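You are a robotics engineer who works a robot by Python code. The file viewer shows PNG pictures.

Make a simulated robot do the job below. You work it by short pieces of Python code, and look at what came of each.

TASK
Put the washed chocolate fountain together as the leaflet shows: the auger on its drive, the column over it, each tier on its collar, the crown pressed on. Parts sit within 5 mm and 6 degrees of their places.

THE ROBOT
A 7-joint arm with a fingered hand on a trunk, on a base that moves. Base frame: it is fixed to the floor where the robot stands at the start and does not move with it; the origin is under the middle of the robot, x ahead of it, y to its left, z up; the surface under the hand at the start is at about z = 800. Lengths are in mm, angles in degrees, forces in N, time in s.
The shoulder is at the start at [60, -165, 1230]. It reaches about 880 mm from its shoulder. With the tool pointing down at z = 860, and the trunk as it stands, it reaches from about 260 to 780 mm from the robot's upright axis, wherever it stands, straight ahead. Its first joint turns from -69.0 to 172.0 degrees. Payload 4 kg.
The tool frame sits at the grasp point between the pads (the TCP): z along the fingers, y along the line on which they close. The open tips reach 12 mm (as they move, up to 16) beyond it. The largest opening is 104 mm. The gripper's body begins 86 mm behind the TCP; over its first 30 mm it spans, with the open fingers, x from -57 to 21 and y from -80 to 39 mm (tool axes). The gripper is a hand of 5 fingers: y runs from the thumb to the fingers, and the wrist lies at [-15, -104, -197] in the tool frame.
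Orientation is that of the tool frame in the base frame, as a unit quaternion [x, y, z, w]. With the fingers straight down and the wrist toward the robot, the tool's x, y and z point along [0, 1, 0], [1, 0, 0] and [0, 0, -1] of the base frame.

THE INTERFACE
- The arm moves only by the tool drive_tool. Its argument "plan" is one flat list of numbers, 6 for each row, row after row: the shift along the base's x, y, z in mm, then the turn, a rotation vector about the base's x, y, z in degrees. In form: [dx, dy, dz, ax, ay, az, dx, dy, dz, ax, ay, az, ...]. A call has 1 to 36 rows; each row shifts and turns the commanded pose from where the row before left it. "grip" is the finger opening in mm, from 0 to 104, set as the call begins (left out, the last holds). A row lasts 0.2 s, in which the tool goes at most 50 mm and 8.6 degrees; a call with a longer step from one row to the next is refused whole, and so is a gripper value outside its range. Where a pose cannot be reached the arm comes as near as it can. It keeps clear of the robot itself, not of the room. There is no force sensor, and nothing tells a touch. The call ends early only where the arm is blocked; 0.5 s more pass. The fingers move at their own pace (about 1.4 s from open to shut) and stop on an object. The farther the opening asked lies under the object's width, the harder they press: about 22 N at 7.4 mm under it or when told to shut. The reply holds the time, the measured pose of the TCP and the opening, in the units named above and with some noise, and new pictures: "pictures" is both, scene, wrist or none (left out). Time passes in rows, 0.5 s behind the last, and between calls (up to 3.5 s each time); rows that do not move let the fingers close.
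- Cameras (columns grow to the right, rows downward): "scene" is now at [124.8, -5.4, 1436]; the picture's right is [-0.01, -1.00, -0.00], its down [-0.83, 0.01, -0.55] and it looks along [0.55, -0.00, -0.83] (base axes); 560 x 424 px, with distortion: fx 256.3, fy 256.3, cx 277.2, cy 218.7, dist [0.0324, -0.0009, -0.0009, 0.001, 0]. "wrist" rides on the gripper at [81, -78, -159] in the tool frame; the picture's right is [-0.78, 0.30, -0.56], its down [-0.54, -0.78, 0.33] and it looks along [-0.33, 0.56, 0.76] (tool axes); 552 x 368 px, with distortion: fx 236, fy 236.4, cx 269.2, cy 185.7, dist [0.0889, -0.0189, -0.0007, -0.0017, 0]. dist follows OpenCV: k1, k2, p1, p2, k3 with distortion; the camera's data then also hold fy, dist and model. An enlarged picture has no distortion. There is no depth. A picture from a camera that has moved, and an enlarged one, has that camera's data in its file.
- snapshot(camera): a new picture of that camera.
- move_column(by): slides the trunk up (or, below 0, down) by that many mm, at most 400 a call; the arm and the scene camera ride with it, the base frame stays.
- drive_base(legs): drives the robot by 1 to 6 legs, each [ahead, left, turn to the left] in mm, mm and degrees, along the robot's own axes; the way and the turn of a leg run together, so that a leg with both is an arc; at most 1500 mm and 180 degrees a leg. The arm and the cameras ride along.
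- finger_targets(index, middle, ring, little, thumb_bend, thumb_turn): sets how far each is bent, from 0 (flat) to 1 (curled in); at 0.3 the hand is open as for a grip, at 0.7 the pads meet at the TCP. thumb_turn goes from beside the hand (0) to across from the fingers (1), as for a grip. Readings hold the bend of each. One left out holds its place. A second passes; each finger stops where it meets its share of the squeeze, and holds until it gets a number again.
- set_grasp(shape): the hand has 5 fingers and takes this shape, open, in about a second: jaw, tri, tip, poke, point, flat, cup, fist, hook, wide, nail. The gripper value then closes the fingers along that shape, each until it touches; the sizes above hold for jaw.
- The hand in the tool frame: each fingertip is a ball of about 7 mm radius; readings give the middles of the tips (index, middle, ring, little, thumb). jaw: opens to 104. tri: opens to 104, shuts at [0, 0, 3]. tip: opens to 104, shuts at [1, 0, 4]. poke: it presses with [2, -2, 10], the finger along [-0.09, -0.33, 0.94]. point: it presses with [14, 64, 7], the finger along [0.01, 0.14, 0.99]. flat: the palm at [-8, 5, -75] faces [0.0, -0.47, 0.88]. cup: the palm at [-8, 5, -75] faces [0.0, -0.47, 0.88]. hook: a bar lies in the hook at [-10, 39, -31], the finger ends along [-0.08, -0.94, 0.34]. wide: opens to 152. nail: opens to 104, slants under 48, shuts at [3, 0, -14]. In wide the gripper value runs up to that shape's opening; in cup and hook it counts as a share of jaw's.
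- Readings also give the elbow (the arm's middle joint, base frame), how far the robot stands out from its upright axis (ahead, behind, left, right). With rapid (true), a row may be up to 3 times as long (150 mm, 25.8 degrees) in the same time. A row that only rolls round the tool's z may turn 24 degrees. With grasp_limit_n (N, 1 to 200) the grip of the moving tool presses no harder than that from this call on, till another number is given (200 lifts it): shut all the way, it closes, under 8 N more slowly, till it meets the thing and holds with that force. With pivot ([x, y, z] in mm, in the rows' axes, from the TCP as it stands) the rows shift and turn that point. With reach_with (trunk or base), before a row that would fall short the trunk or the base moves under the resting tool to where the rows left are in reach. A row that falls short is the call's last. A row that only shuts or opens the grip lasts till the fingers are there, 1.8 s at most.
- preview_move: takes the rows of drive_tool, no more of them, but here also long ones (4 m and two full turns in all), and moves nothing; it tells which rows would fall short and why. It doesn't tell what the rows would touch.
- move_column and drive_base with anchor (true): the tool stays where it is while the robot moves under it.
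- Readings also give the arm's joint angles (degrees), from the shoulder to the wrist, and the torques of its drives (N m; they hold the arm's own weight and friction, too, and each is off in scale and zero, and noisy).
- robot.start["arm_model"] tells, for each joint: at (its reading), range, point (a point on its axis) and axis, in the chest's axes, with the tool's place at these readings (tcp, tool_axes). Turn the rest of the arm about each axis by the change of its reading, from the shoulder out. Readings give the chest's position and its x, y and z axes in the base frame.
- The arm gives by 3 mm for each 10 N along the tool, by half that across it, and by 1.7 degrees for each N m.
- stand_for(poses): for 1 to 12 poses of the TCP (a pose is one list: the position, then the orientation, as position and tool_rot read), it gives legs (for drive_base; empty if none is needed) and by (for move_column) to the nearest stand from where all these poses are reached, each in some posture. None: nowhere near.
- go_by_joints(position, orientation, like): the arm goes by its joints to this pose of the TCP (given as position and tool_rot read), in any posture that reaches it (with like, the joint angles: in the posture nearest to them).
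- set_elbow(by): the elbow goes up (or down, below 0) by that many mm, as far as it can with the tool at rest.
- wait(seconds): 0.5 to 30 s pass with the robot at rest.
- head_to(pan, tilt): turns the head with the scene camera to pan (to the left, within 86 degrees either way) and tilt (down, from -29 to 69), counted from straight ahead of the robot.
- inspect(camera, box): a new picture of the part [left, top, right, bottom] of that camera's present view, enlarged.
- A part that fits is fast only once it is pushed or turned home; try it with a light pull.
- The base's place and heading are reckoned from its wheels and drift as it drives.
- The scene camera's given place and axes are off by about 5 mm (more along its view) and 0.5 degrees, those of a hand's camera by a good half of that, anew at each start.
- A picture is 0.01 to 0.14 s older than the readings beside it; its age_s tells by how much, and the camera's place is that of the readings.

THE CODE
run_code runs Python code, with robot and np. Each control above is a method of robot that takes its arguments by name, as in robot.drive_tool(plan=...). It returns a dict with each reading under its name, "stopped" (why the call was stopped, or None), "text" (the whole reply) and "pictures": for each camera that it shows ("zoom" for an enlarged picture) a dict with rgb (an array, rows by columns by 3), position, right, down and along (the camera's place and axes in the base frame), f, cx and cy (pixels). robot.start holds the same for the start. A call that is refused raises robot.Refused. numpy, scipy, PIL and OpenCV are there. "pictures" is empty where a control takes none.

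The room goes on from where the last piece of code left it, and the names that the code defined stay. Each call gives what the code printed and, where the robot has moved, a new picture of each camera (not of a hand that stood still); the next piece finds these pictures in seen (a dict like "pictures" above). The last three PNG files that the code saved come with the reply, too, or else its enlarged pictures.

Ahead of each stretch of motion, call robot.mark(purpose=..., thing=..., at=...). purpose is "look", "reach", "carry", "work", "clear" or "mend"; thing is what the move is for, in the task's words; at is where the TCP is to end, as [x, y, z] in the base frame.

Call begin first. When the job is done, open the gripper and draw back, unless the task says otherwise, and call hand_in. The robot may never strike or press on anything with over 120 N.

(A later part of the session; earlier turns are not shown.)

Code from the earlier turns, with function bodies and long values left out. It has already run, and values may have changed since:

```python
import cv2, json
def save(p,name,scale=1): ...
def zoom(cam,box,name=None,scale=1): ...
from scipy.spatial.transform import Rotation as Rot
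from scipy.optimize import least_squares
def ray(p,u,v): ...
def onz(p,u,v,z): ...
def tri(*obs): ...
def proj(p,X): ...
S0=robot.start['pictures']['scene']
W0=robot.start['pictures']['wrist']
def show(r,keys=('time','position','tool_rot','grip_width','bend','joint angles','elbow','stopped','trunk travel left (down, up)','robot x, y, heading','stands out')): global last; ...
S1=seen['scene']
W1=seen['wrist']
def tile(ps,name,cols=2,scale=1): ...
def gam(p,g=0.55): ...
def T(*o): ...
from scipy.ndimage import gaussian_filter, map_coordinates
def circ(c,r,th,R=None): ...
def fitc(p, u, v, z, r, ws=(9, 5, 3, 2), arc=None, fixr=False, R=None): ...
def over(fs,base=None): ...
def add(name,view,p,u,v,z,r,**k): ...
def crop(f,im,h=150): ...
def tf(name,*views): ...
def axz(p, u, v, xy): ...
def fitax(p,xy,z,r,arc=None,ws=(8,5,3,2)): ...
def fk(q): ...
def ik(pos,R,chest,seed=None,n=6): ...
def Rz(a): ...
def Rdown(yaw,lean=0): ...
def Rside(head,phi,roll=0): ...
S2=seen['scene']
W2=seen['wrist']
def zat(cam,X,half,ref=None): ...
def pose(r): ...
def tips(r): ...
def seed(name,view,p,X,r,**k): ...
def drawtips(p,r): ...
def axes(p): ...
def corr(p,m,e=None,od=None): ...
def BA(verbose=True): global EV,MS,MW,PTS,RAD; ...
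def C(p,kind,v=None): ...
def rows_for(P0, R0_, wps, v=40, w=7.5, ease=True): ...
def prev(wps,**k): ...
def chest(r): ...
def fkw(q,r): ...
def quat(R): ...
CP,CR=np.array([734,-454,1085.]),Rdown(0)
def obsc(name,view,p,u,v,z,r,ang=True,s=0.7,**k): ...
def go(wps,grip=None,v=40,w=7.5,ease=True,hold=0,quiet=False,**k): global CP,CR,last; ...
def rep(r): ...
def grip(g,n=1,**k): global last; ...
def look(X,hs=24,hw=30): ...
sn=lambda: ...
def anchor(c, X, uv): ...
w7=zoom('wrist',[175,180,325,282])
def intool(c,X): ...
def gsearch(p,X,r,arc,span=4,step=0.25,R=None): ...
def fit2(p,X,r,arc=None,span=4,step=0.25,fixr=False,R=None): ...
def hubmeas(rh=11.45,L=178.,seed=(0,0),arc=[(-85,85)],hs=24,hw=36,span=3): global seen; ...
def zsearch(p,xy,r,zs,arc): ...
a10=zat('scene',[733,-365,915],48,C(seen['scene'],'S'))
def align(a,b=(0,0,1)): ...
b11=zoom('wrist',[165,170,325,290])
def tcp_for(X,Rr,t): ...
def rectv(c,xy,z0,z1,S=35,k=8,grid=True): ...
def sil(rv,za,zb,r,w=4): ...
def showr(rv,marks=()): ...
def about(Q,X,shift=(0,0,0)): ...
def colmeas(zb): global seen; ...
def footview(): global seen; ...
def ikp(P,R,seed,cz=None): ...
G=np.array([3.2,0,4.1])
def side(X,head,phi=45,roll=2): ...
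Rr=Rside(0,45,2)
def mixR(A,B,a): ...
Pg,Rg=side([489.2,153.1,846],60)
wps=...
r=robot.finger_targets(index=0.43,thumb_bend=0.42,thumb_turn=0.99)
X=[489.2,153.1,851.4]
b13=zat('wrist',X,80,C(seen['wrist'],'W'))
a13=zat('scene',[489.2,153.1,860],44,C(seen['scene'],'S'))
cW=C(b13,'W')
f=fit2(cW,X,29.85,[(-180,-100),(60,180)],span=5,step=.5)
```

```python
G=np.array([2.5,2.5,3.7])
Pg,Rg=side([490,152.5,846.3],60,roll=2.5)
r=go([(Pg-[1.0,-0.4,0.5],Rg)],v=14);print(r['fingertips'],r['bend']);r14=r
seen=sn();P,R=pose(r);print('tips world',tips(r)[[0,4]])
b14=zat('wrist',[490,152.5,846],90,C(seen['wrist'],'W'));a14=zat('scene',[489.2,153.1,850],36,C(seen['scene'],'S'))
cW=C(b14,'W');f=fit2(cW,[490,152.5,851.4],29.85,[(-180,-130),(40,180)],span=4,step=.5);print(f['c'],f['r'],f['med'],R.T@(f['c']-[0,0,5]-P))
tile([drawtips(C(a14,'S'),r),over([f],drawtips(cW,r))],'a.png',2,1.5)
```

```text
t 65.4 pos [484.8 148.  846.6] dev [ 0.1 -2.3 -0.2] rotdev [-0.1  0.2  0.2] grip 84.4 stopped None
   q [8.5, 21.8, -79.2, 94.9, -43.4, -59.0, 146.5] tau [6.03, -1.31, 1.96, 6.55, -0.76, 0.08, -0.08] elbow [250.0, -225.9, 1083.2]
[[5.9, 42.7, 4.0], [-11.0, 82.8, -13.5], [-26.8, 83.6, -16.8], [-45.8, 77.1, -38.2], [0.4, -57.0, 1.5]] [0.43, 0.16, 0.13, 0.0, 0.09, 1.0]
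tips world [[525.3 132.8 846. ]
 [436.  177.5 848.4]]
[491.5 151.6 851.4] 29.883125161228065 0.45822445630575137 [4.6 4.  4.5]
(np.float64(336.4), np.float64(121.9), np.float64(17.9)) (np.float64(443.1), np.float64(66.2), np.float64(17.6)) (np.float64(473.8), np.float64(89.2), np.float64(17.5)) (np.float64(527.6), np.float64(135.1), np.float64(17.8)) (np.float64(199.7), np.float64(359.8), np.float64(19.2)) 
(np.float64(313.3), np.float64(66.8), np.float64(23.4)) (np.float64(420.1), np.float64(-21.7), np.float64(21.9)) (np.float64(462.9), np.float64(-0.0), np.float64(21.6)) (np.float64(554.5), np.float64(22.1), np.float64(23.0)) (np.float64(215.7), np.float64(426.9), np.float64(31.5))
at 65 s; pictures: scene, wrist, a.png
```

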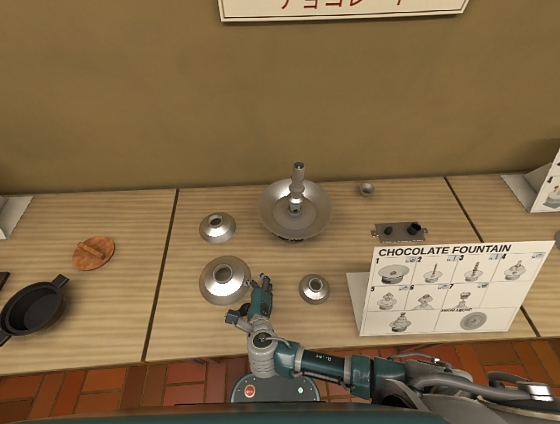

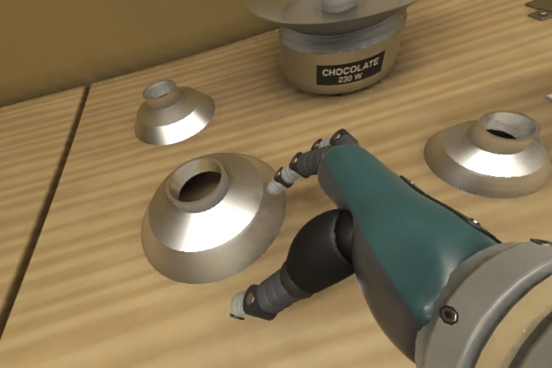

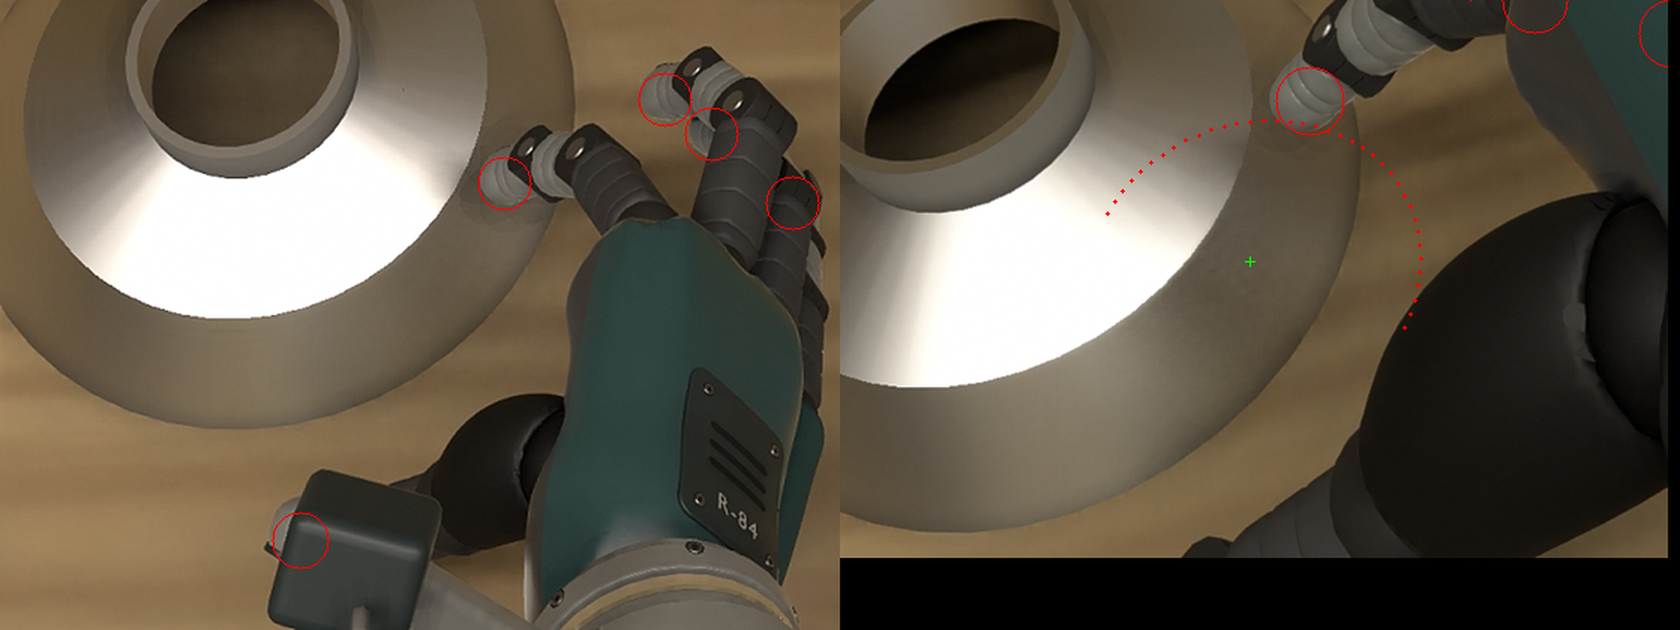

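```python
seen=sn()
a15=zoom('scene',[185,235,325,345]);b15=zoom('wrist',[120,110,400,330])
cS=C(a15,'S');cW=C(b15,'W')
X=onz(C(seen['scene'],'S'),225,280,800);print(X)
f=fit2(cS,X,84.8,[(-130,130)],span=8,step=1);print(f['c'],f['r'],f['med'])
f2=fit2(cW,f['c'],84.8,[(-100,40)],span=4,step=.5);print(f2['c'],f2['r'],f2['med'])
f3=fit2(cW,f['c']+[0,0,51.4],29.85,None,span=4,step=.5);print(f3['c'],f3['r'],f3['med'])
save(dict(rgb=over([f])),'a.png',2);save(dict(rgb=over([f2,f3])),'b.png',2)
print(r14['text'])
```

```text
[557.7 205.2 800. ]
[560.8 205.  800. ] 84.8675733719434 0.10657821851957776
[560.4 205.9 800. ] 84.62109212014673 0.07542378384317558
[560.9 206.  851.4] 29.71212237005938 0.16573287868547162
time: 65.4
position: [484.8, 148.0, 846.6]
tool_rot: [0.804, 0.456, 0.319, -0.209]
grip_width: 84.4
shape: fingers
bend: [0.43, 0.16, 0.13, 0.0, 0.09, 1.0]
fingertips: [[5.9, 42.7, 4.0], [-11.0, 82.8, -13.5], [-26.8, 83.6, -16.8], [-45.8, 77.1, -38.2], [0.4, -57.0, 1.5]]
joint angles: [8.5, 21.8, -79.2, 94.9, -43.4, -59.0, 146.5]
joint torques: [6.03, -1.31, 1.96, 6.55, -0.76, 0.08, -0.08]
elbow: [250.0, -225.9, 1083.2]
joints allow a turn about the tool's z of: [130.0, -200.0]
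trunk travel left (down, up): [-894.0, 16.0]
robot x, y, heading: [135.4, 48.0, -0.2]
stands out: [423.0, 240.0, 240.0, 342.0]
chest position: [138.3, 46.8, 1400.1]
chest axes: [[1.0, -0.0004, -0.0008], [0.0004, 1.0, 0.0015], [0.0008, -0.0015, 1.0]]
head pan, tilt: [-0.5, 56.3]
at 65 s; pictures: a.png, b.png
```

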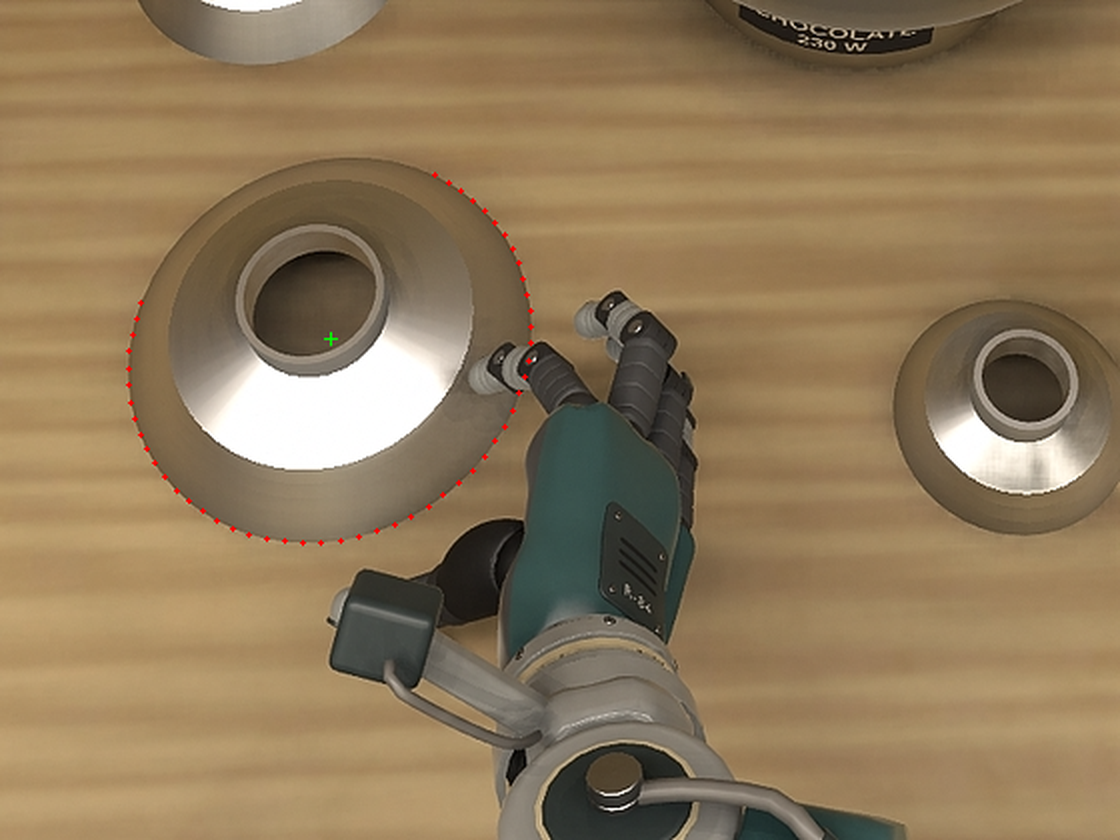

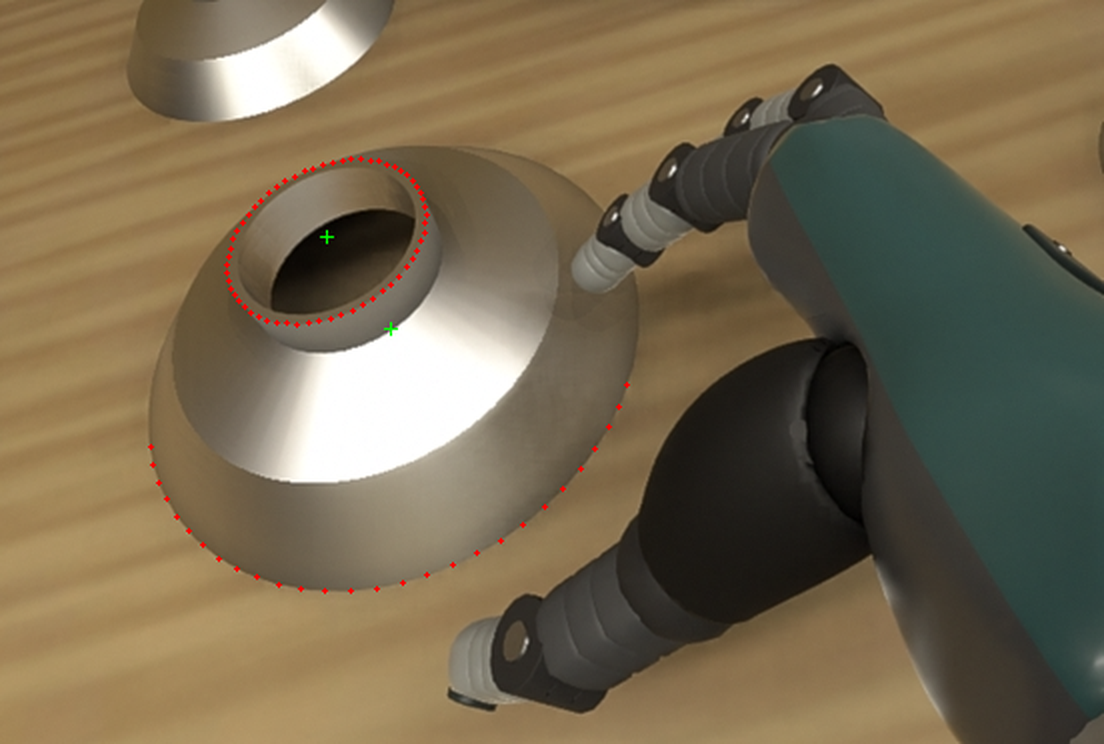

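```python
for i in range(3):
    r=robot.wait(seconds=0.5);print(r['time'],r['position'],r['fingertips'][4],r['fingertips'][0],r['bend'],r['grip_width'])
last=r
tile([zoom('wrist',[210,200,370,330]),dict(rgb=cv2.resize(W0['rgb'][200:330,210:370],(552,448)))],'a.png')
```

```text
65.9 [485.1, 148.0, 846.8] [0.4, -57.0, 1.5] [5.9, 42.7, 4.0] [0.43, 0.16, 0.13, 0.0, 0.09, 1.0] 84.4
66.4 [485.1, 148.1, 846.9] [0.4, -57.0, 1.5] [5.9, 42.7, 4.0] [0.43, 0.16, 0.13, 0.0, 0.09, 1.0] 84.4
66.9 [484.9, 148.1, 846.7] [0.4, -57.0, 1.5] [5.9, 42.7, 4.0] [0.43, 0.16, 0.13, 0.0, 0.09, 1.0] 84.4
at 67 s; pictures: scene, wrist, a.png
```

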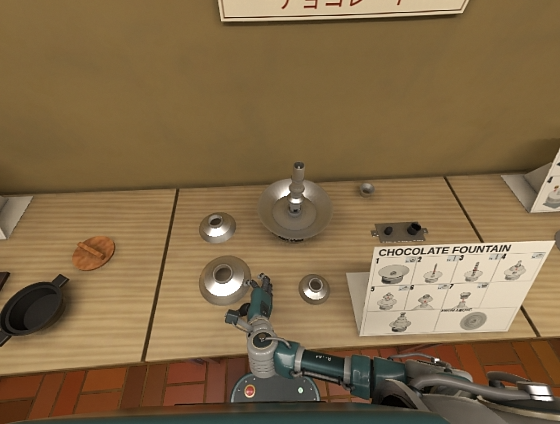

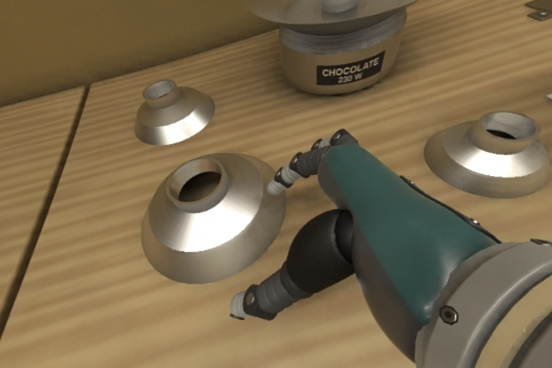

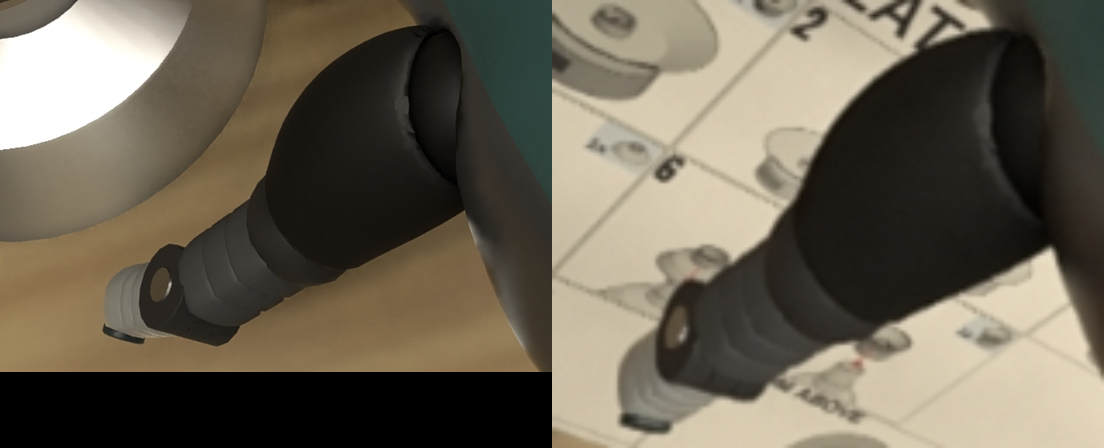

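```python
HB=np.array([560.8,205.7,846.3])
robot.mark(purpose='mend',thing='large tier',at=[float(x) for x in HB])
Pg,Rg=side(HB,60,roll=2.5)
r=go([(CP+[12,8,24],Rg),(Pg+[-8,-6,28],Rg),(Pg+[0,0,24],Rg)],v=25);print(r['fingertips'],r['bend'])
r=robot.finger_targets(thumb_bend=0.42);last=r;rep(r);print(r['fingertips'],r['bend'])
```

```text
t 69.3 pos [557.3 202.3 872.9] dev [ 0.8 -0.8  1.6] rotdev [-0.2  0.2  0.1] grip 84.4 stopped None
   q [16.5, 12.8, -76.5, 88.3, -34.1, -59.0, 139.3] tau [8.04, -2.99, 2.39, 6.82, -0.9, 0.11, -0.03] elbow [296.9, -171.3, 1076.1]
[[5.9, 42.7, 4.0], [-11.0, 82.8, -13.5], [-26.8, 83.6, -16.8], [-45.8, 77.1, -38.2], [0.4, -57.0, 1.5]] [0.43, 0.16, 0.13, 0.0, 0.09, 1.0]
t 70.2 pos [557.2 202.3 872.9] dev [ 0.7 -0.8  1.6] rotdev [-0.2  0.2  0.1] grip 82.7 stopped None
   q [16.5, 12.8, -76.5, 88.3, -34.0, -58.9, 139.3] tau [8.3, -2.83, 2.19, 6.63, -0.77, 0.18, -0.07] elbow [296.9, -171.3, 1076.1]
[[5.9, 42.7, 4.0], [-11.0, 82.8, -13.5], [-26.8, 83.6, -16.8], [-45.8, 77.1, -38.2], [-0.3, -55.4, 1.6]] [0.43, 0.16, 0.13, 0.0, 0.11, 1.0]
at 70 s; pictures: scene, wrist
```

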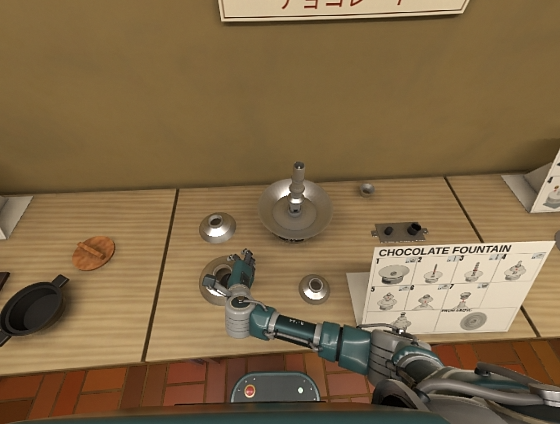

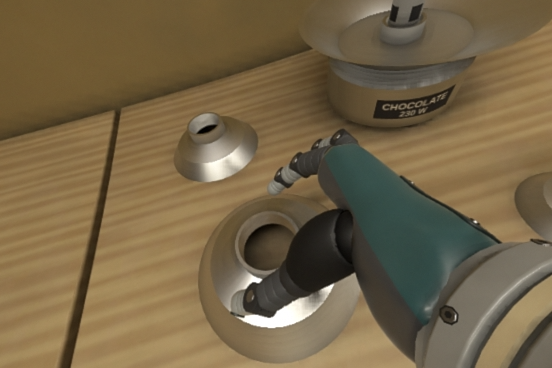

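```python
r=robot.set_grasp(shape='jaw');print(r['fingertips'],r['bend'])
r=robot.finger_targets(index=0.43,middle=0.1,ring=0.08,little=0.05,thumb_bend=0.4);last=r;rep(r);print(r['fingertips'],r['bend'])
```

```text
[[5.9, 56.3, 3.9], [-11.4, 60.9, 2.7], [-28.1, 62.5, -1.1], [-43.4, 59.7, -21.1], [-0.3, -60.0, 0.9]] [0.31, 0.29, 0.28, 0.26, 0.26, 0.98]
t 72.5 pos [557.2 202.2 872.9] dev [ 0.7 -0.9  1.6] rotdev [-0.2  0.2  0.1] grip 90.1 stopped None
   q [16.5, 12.8, -76.5, 88.3, -34.0, -58.9, 139.3] tau [8.09, -3.01, 2.86, 6.59, -0.78, 0.18, -0.08] elbow [296.9, -171.3, 1076.1]
[[7.0, 56.8, 3.1], [-10.7, 87.2, -5.2], [-32.4, 88.6, -14.9], [-49.2, 66.0, -25.5], [1.8, -48.4, 3.0]] [0.31, 0.13, 0.08, 0.17, 0.33, 0.99]
at 73 s; pictures: scene, wrist
```

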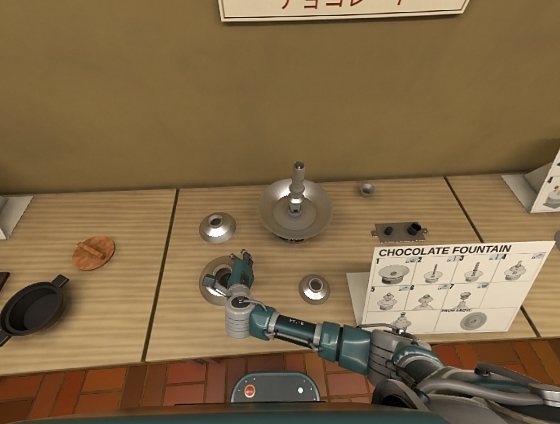

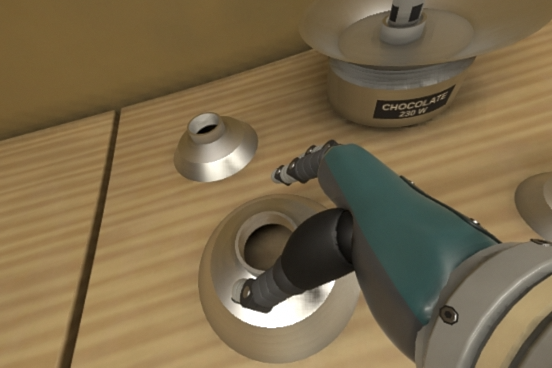

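```python
robot.mark(purpose='reach',thing='large tier',at=[float(x) for x in Pg])
r=go([(Pg+[-0.5,0.8,0],Rg)],v=10);print(r['fingertips'],r['bend'])
seen=sn();P,R=pose(r);print('tips world',tips(r)[[0,4]])
b14=zat('wrist',HB,90,C(seen['wrist'],'W'))
cW=C(b14,'W');f=fit2(cW,[*HB[:2],851.4],29.85,[(-180,-130),(40,180)],span=4,step=.5);print(f['c'],f['r'],f['med'],R.T@(f['c']-[0,0,5]-P))
tile([over([f],drawtips(cW,r))],'a.png',1,1.5)
```

```text
t 74.2 pos [556.6 203.1 848.1] dev [ 0.6 -0.8  0.8] rotdev [-0.2  0.1 -0. ] grip 98.4 stopped None
   q [15.5, 11.3, -76.4, 83.0, -36.9, -55.7, 142.3] tau [8.3, -3.65, 2.49, 6.63, -0.72, 0.17, -0.05] elbow [294.0, -164.8, 1072.4]
[[7.0, 56.8, 3.1], [-11.3, 91.8, -6.9], [-32.4, 88.6, -14.9], [-50.6, 72.6, -33.2], [3.5, -55.8, 2.2]] [0.31, 0.1, 0.08, 0.05, 0.33, 1.0]
tips world [[609.4 180.8 848.4]
 [510.4 234.5 851.4]]
[561.9 205.3 851.4] 29.74289954558571 0.10554800259963645 [2.2 3.6 4.3]
(np.float64(317.3), np.float64(25.2), np.float64(22.7)) (np.float64(405.7), np.float64(-35.1), np.float64(21.0)) (np.float64(466.2), np.float64(-2.1), np.float64(21.1)) (np.float64(542.9), np.float64(45.3), np.float64(22.7)) (np.float64(193.7), np.float64(414.0), np.float64(31.5))
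at 74 s; pictures: scene, wrist, a.png
```

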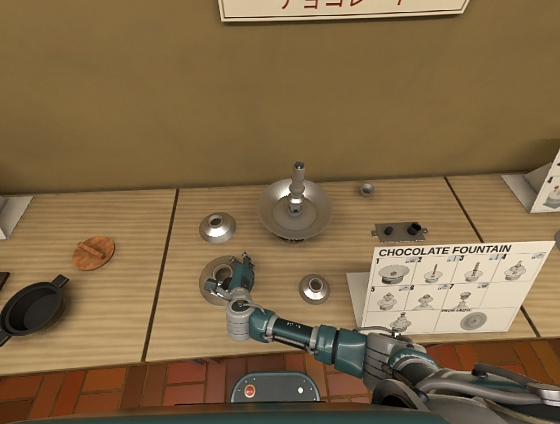

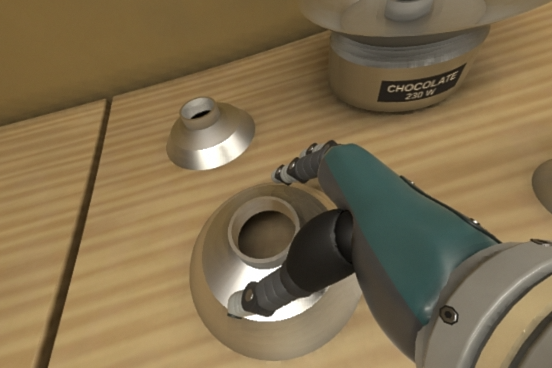

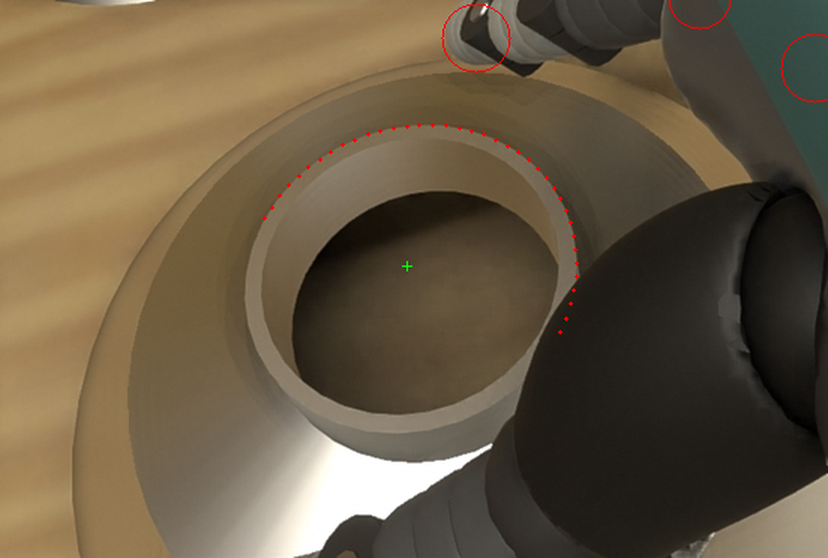

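```python
r=robot.finger_targets(index=0.43,thumb_bend=0.5);last=r;rep(r);print(r['fingertips'],r['bend'])
r=robot.wait(seconds=0.6);last=r;print(r['fingertips'],r['bend']);print('tips world',tips(r)[[0,4]])
```

```text
t 75.5 pos [556.7 203.2 848.3] dev [ 0.7 -0.7  1. ] rotdev [-0.2  0.   0.1] grip 93.1 stopped None
   q [15.5, 11.3, -76.4, 83.0, -36.9, -55.7, 142.3] tau [8.09, -3.05, 2.17, 6.34, -0.83, 0.1, -0.13] elbow [294.0, -164.8, 1072.4]
[[6.7, 55.6, 4.6], [-11.3, 91.8, -6.9], [-32.4, 88.6, -14.9], [-51.4, 75.4, -35.1], [4.8, -51.9, 3.2]] [0.31, 0.1, 0.08, 0.0, 0.33, 1.0]
[[6.7, 56.4, 2.6], [-11.3, 91.8, -6.9], [-32.4, 88.6, -14.9], [-52.0, 72.8, -32.7], [1.9, -51.9, 2.5]] [0.31, 0.1, 0.08, 0.06, 0.33, 1.0]
tips world [[608.9 180.6 848.7]
 [513.3 231.7 850.1]]
at 76 s; pictures: scene, wrist
```

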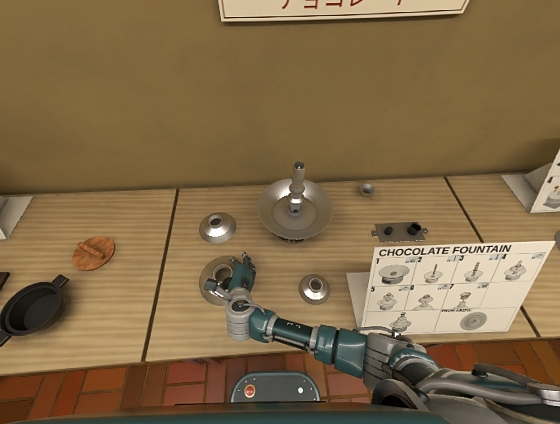

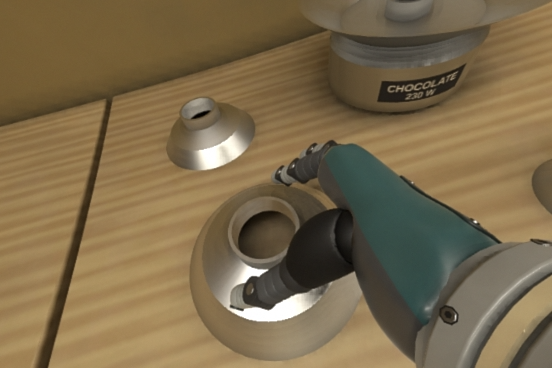

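```python
r=robot.finger_targets(index=0.43);last=r;print(r['text'])
```

```text
time: 77.3
position: [556.7, 203.2, 848.3]
tool_rot: [0.805, 0.455, 0.319, -0.208]
grip_width: 93.2
shape: fingers
bend: [0.33, 0.1, 0.08, 0.06, 0.33, 1.0]
fingertips: [[7.3, 57.4, 3.6], [-11.3, 91.8, -6.9], [-32.4, 88.6, -14.9], [-52.0, 72.8, -32.7], [1.2, -51.6, 3.4]]
joint angles: [15.5, 11.3, -76.4, 83.0, -36.9, -55.7, 142.3]
joint torques: [8.36, -3.0, 2.3, 6.8, -0.77, 0.18, -0.05]
elbow: [294.0, -164.8, 1072.4]
trunk travel left (down, up): [-894.0, 16.0]
robot x, y, heading: [135.4, 48.0, -0.2]
stands out: [504.0, 240.0, 240.0, 283.0]
chest position: [138.1, 47.5, 1399.4]
chest axes: [[1.0, -0.0003, -0.0013], [0.0003, 1.0, 0.001], [0.0013, -0.001, 1.0]]
head pan, tilt: [-0.5, 56.3]
at 77 s; pictures: scene, wrist
```

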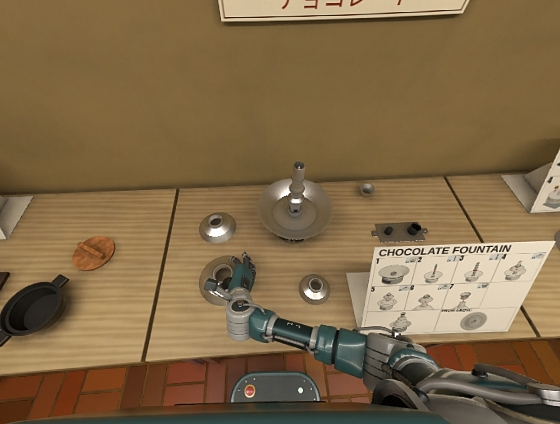

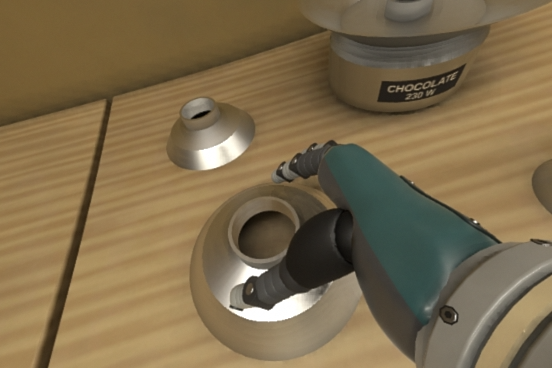

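```python
def ft_(**k):
    global last
    r=robot.finger_targets(**k);last=r;print(r['time'],r['fingertips'][0],r['fingertips'][4],r['bend'],r['grip_width']);return r
def wt(s=0.5):
    global last
    r=robot.wait(seconds=s);last=r;print(r['time'],r['fingertips'][0],r['fingertips'][4],r['bend'],r['grip_width']);return r
i0=zoom('wrist',[210,135,370,330])
r=ft_(index=0.44,thumb_bend=0.46)
i1=zoom('wrist',[210,135,370,330])
r=wt(1.0)
i2=zoom('wrist',[210,135,370,330])
tile([i0,i1,i2],'a.png',3)
```

```text
78.6 [6.4, 42.8, 4.7] [1.8, -54.2, 2.1] [0.42, 0.1, 0.08, 0.06, 0.33, 1.0] 81.6
79.6 [6.4, 40.9, 4.6] [0.3, -54.1, 2.0] [0.44, 0.1, 0.08, 0.06, 0.33, 1.0] 79.9
at 80 s; pictures: scene, wrist, a.png
```

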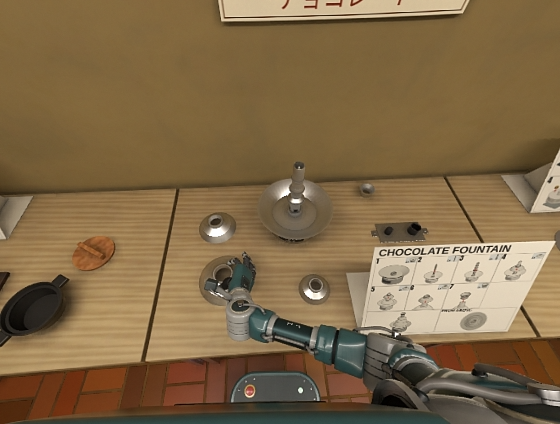

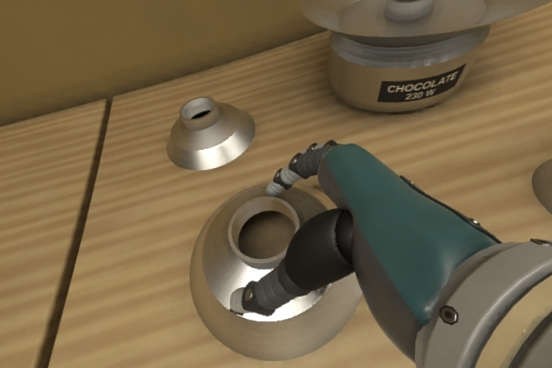

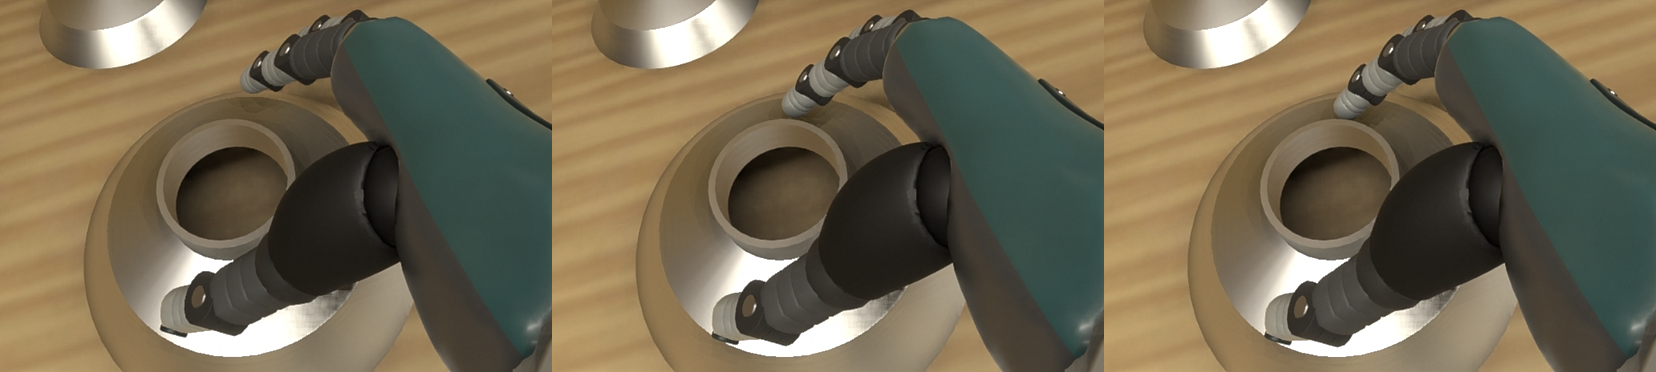

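```python
r=go([(CP+[0,0,-2.4],CR)],v=3,grasp_limit_n=18)
r=ft_(thumb_bend=0.57);print('tips world',tips(r)[[0,4]])
```

```text
t 80.2 pos [556.1 203.9 846.9] dev [ 0.1 -0.   2. ] rotdev [-0.2  0.2  0. ] grip 82.2 stopped None
   q [15.4, 11.2, -76.4, 82.5, -37.2, -55.4, 142.6] tau [7.81, -3.56, 2.26, 6.73, -0.7, 0.07, -0.08] elbow [289.9, -164.9, 1077.2]
81.5 [6.4, 40.9, 4.6] [3.1, -47.7, 3.7] [0.44, 0.1, 0.08, 0.01, 0.33, 1.0] 74.5
tips world [[595.4 190.1 846.3]
 [517.2 231.8 848.6]]
at 81 s; pictures: scene, wrist
```

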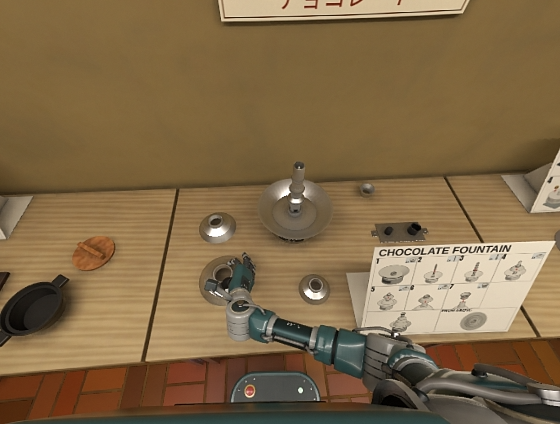

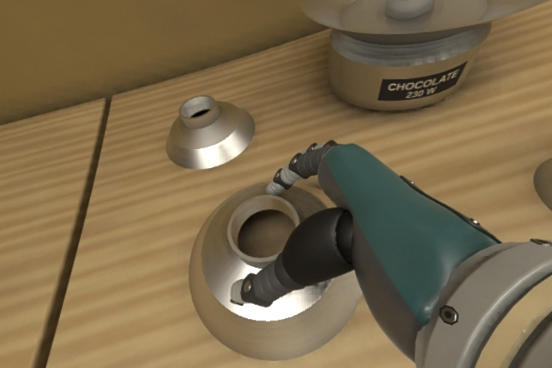

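```python
r=ft_(thumb_bend=0.66)
r=wt(0.6)
print('tips world',tips(r)[[0,4]])
```

```text
82.5 [6.4, 40.9, 4.6] [2.0, -32.4, 6.6] [0.44, 0.1, 0.08, 0.0, 0.33, 0.99] 58.8
83.1 [6.4, 40.9, 4.6] [-0.4, -36.2, 6.2] [0.44, 0.1, 0.08, 0.0, 0.33, 0.99] 62.3
tips world [[595.4 190.  846.3]
 [526.7 225.6 843.8]]
at 83 s; pictures: scene, wrist
```

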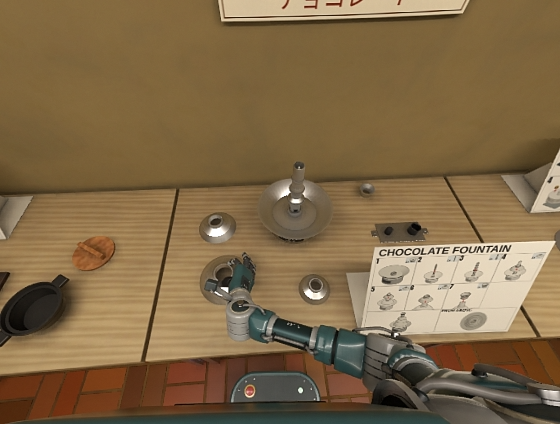

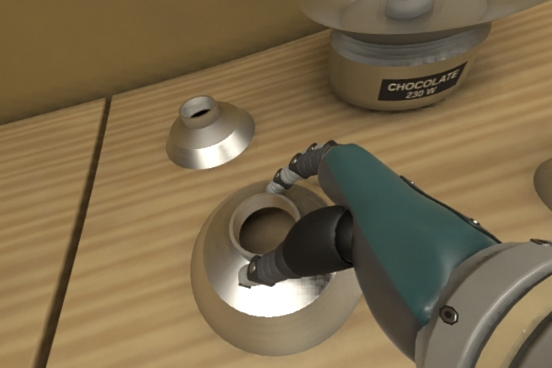

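```python
seen=sn();P,R=pose(last)
b=zoom('wrist',[205,160,365,300]);a=zoom('scene',[195,245,265,305])
cW=C(b,'W');f=fit2(cW,[*HB[:2],851.4],29.85,[(-180,-130),(40,180)],span=5,step=.5);print(f['c'],f['r'],f['med'],R.T@(f['c']-[0,0,5]-P))
save(dict(rgb=over([f],drawtips(cW,last))),'a.png',2);save(a,'b.png',1.5)
tile([b11,w7],'c.png')
```

```text
[565.2 203.5 851.4] 29.619938208975842 0.09692729641479798 [2.9 8.  3.1]
(np.float64(242.2), np.float64(86.7), np.float64(20.6)) (np.float64(333.9), np.float64(-4.0), np.float64(18.4)) (np.float64(386.9), np.float64(25.0), np.float64(18.5)) (np.float64(461.8), np.float64(61.5), np.float64(19.9)) (np.float64(177.8), np.float64(321.0), np.float64(25.3))
at 83 s; pictures: a.png, b.png, c.png
```

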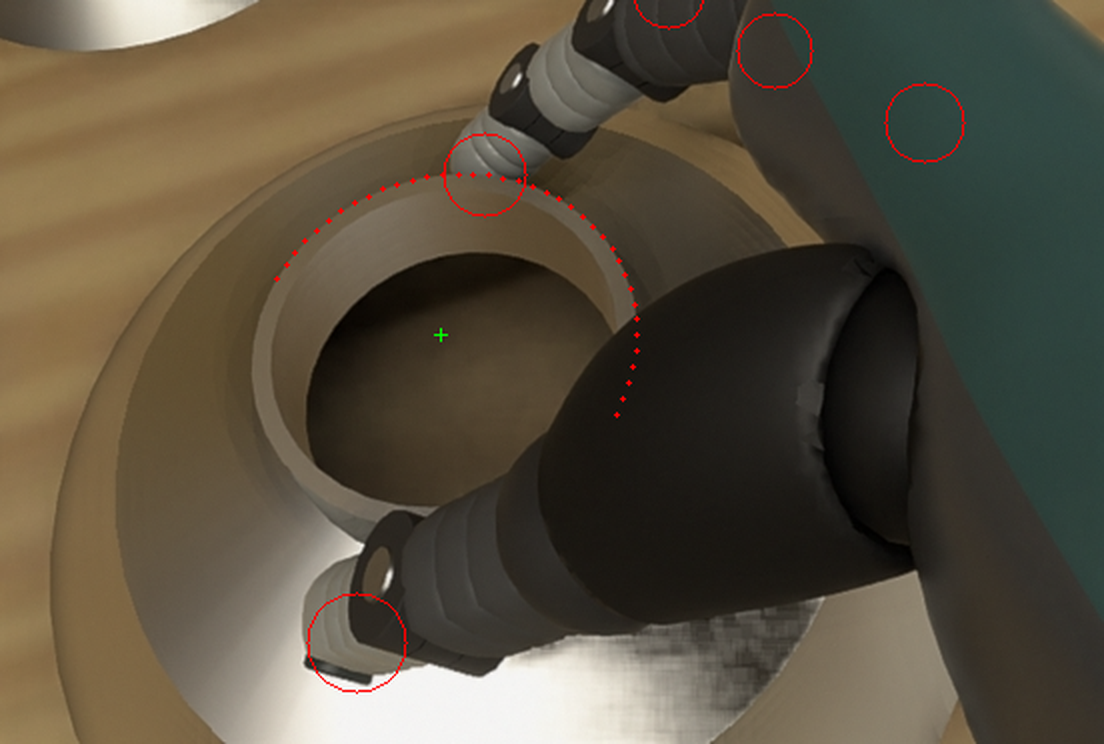

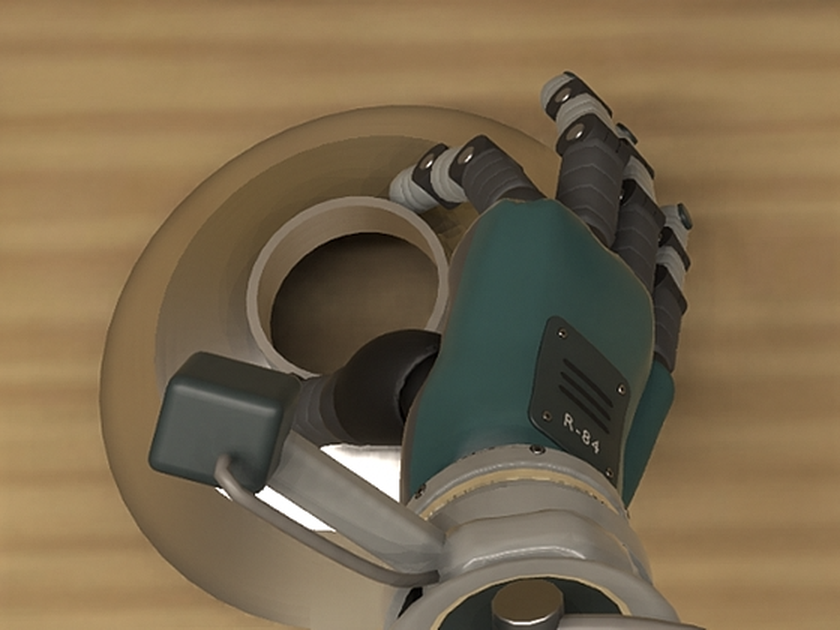

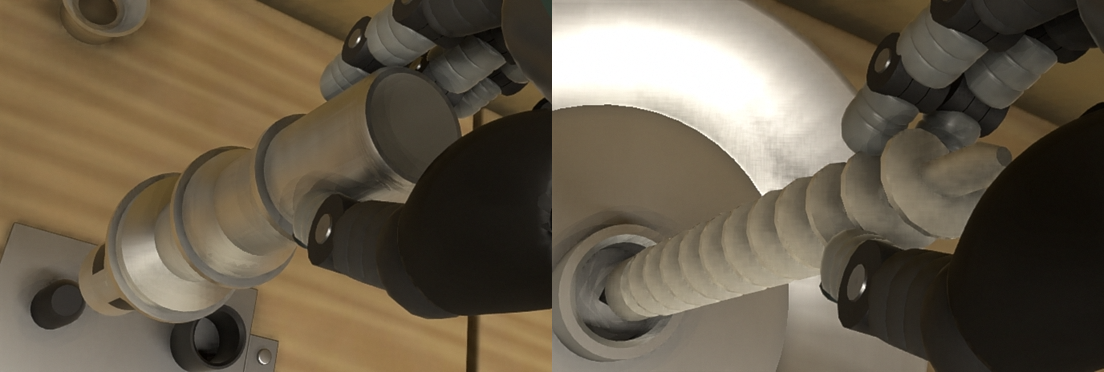

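```python
r=ft_(index=0.52,thumb_bend=0.76)
r=wt(0.5)
seen=sn();P,R=pose(last);print('tips world',tips(r)[[0,4]])
b=zoom('wrist',[205,160,365,300])
cW=C(b,'W');f=fit2(cW,[564,204,851.4],29.85,[(-180,-130),(40,180)],span=6,step=.5);print(f['c'],f['r'],f['med'],R.T@(f['c']-[0,0,5]-P))
save(dict(rgb=over([f],drawtips(cW,last))),'a.png',2)
```

```text
84.3 [6.4, 41.0, 4.2] [2.3, -26.0, 6.5] [0.43, 0.1, 0.08, 0.0, 0.05, 1.0] 52.5
84.8 [6.8, 41.6, 4.0] [2.3, -26.0, 6.5] [0.43, 0.1, 0.08, 0.0, 0.04, 1.0] 52.5
tips world [[597.1 189.4 845.8]
 [537.7 222.  844.2]]
[567.3 201.1 851.4] 29.7739471469036 0.11708375851890443 [ 2.7 10.   1.3]
(np.float64(241.6), np.float64(80.8), np.float64(20.4)) (np.float64(331.3), np.float64(-6.0), np.float64(18.2)) (np.float64(383.7), np.float64(22.5), np.float64(18.3)) (np.float64(457.4), np.float64(58.1), np.float64(19.6)) (np.float64(182.1), np.float64(275.0), np.float64(24.2))
at 85 s; pictures: scene, wrist, a.png
```

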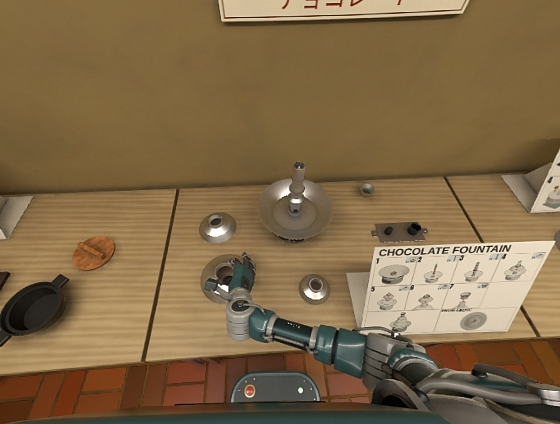

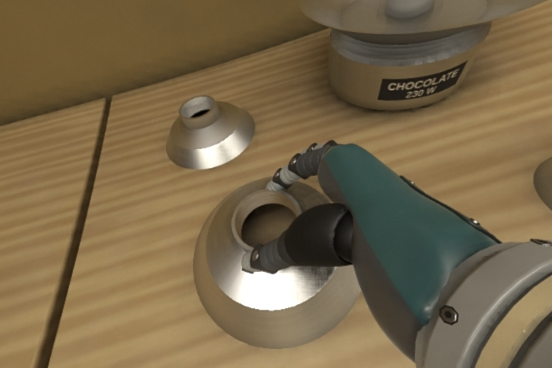

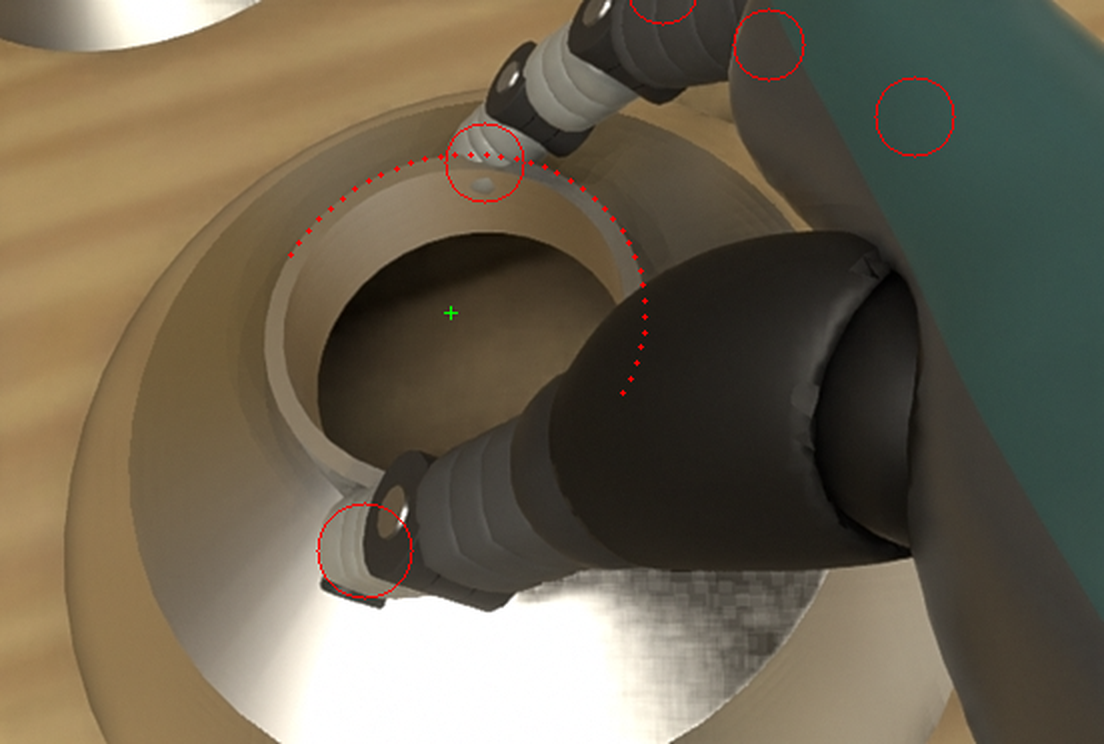

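```python
robot.mark(purpose='carry',thing='large tier',at=[768,-27,963])
r=go([(CP+[0,0,12],CR),(CP+[0,0,60],CR)],v=14);print(r['fingertips'],r['bend'])
def fit3(cs,X,n,circles,ws=(10,6,3,2),fixn=False):
    # rigid fit of coaxial circles [(height along axis, radius, {cam index: arcs})]; X origin, n axis
    ims=[np.stack([gaussian_filter(np.log(c['rgb'][...,k].astype(float)+25),0.9) for k in range(3)],-1) for c in cs]
    x=np.r_[X,n[0]/n[2],n[1]/n[2]];x0=x.copy()
    def pts(y,h,r,th):
        A=align([0,0,1],np.array([y[3],y[4],1])/np.linalg.norm([y[3],y[4],1]));return circ(y[:3]+A[:,2]*h,r,th,A)
    for w in ws:
        D=[]
        for h,r,arcs in circles:
            for i,arc in arcs.items():
                c=cs[i];a0=np.arctan2(*(c['position']-x[:3])[[1,0]]);th=a0+np.radians(np.concatenate([np.arange(a,b,3.) for a,b in arc]))
                P0=proj(c,pts(x,h,r,th));t=proj(c,pts(x,h,r,th+1e-3))-P0;t/=np.linalg.norm(t,axis=1)[:,None];nn=np.stack([t[:,1],-t[:,0]],1)
                s=np.arange(-w-.5,w+.51,.25);Qq=P0[:,None]+s[None,:,None]*nn[:,None]
                val=np.stack([map_coordinates(ims[i][...,k],[Qq[...,1],Qq[...,0]],order=1,mode='nearest') for k in range(3)],-1)
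                g=np.linalg.norm(val[:,4:]-val[:,:-4],axis=2);sm=s[2:-2];g=g*np.exp(-(sm/(1.5*w))**2)[None]
                E=P0+sm[g.argmax(1)][:,None]*nn;H,W=ims[i].shape[:2];ok=(E[:,0]>2)&(E[:,0]<W-3)&(E[:,1]>2)&(E[:,1]<H-3)
                D.append((c,h,r,th,E,nn,np.minimum(g.max(1)/(np.median(g.max(1))+1e-9),1)*ok))
        def res(y): return np.concatenate([wt_*((proj(c,pts(y,h,r,th))-E)*nn).sum(1) for c,h,r,th,E,nn,wt_ in D]+[(y-x0)*np.array([.01,.01,.01,.1,.1])*(np.array([1,1,1,1e5,1e5]) if fixn else 1)])
        o=least_squares(res,x,loss='cauchy',f_scale=max(w/5,.6),x_scale=[1,1,1,.02,.02]);x=o.x
    outs=[c['rgb'].copy() for c in cs]
    for c,h,r,th,E,nn,wt_ in D:
        i=[k for k in range(len(cs)) if cs[k] is c][0]
        for q in proj(c,pts(x,h,r,th)): cv2.circle(outs[i],(int(round(q[0])),int(round(q[1]))),1,(255,0,0),-1)
    n=np.array([x[3],x[4],1]);n/=np.linalg.norm(n)
    return x[:3],n,float(np.median(np.abs(o.fun))),outs
seen=sn();P,R=pose(last)
b=zoom('wrist',[165,165,395,360]);a=zat('scene',P+[5,0,-20],44,C(seen['scene'],'S'))
BIG=[(0,29.75,{0:[(-180,-140),(-20,180)]}),(-25,63.3,{0:[(-30,170)]}),(-51.4,84.8,{0:[(-20,130)]})]
X0=P+R@np.array([2.7,10,1.3])+[0,0,5]
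X,n,med,o=fit3([C(b,'W')],X0,[0,0,1],BIG);print(X,X-X0,'tilt deg',np.degrees(n[:2]),med)
tile([o[0],a],'a.png',2,1.5)
```

```text
t 86.5 pos [557.1 203.7 905.9] dev [ 1.1 -0.2  1. ] rotdev [-0.3  0.1 -0. ] grip 52.5 stopped None
   q [17.1, 13.7, -75.8, 94.8, -31.0, -63.4, 135.0] tau [9.58, -3.3, 3.21, 7.39, -1.14, 0.3, -0.01] elbow [300.2, -177.8, 1078.8]
[[8.5, 42.3, 3.9], [-11.3, 91.8, -6.9], [-32.4, 88.6, -14.9], [-51.7, 74.9, -35.3], [-3.3, -24.7, 6.1]] [0.43, 0.1, 0.08, 0.0, 0.05, 1.0]
[567.1 199.3 907.9] [-0.1 -1.9 -3.5] tilt deg [-2.9  0.1] 0.23254727299410555
at 87 s; pictures: scene, wrist, a.png
```

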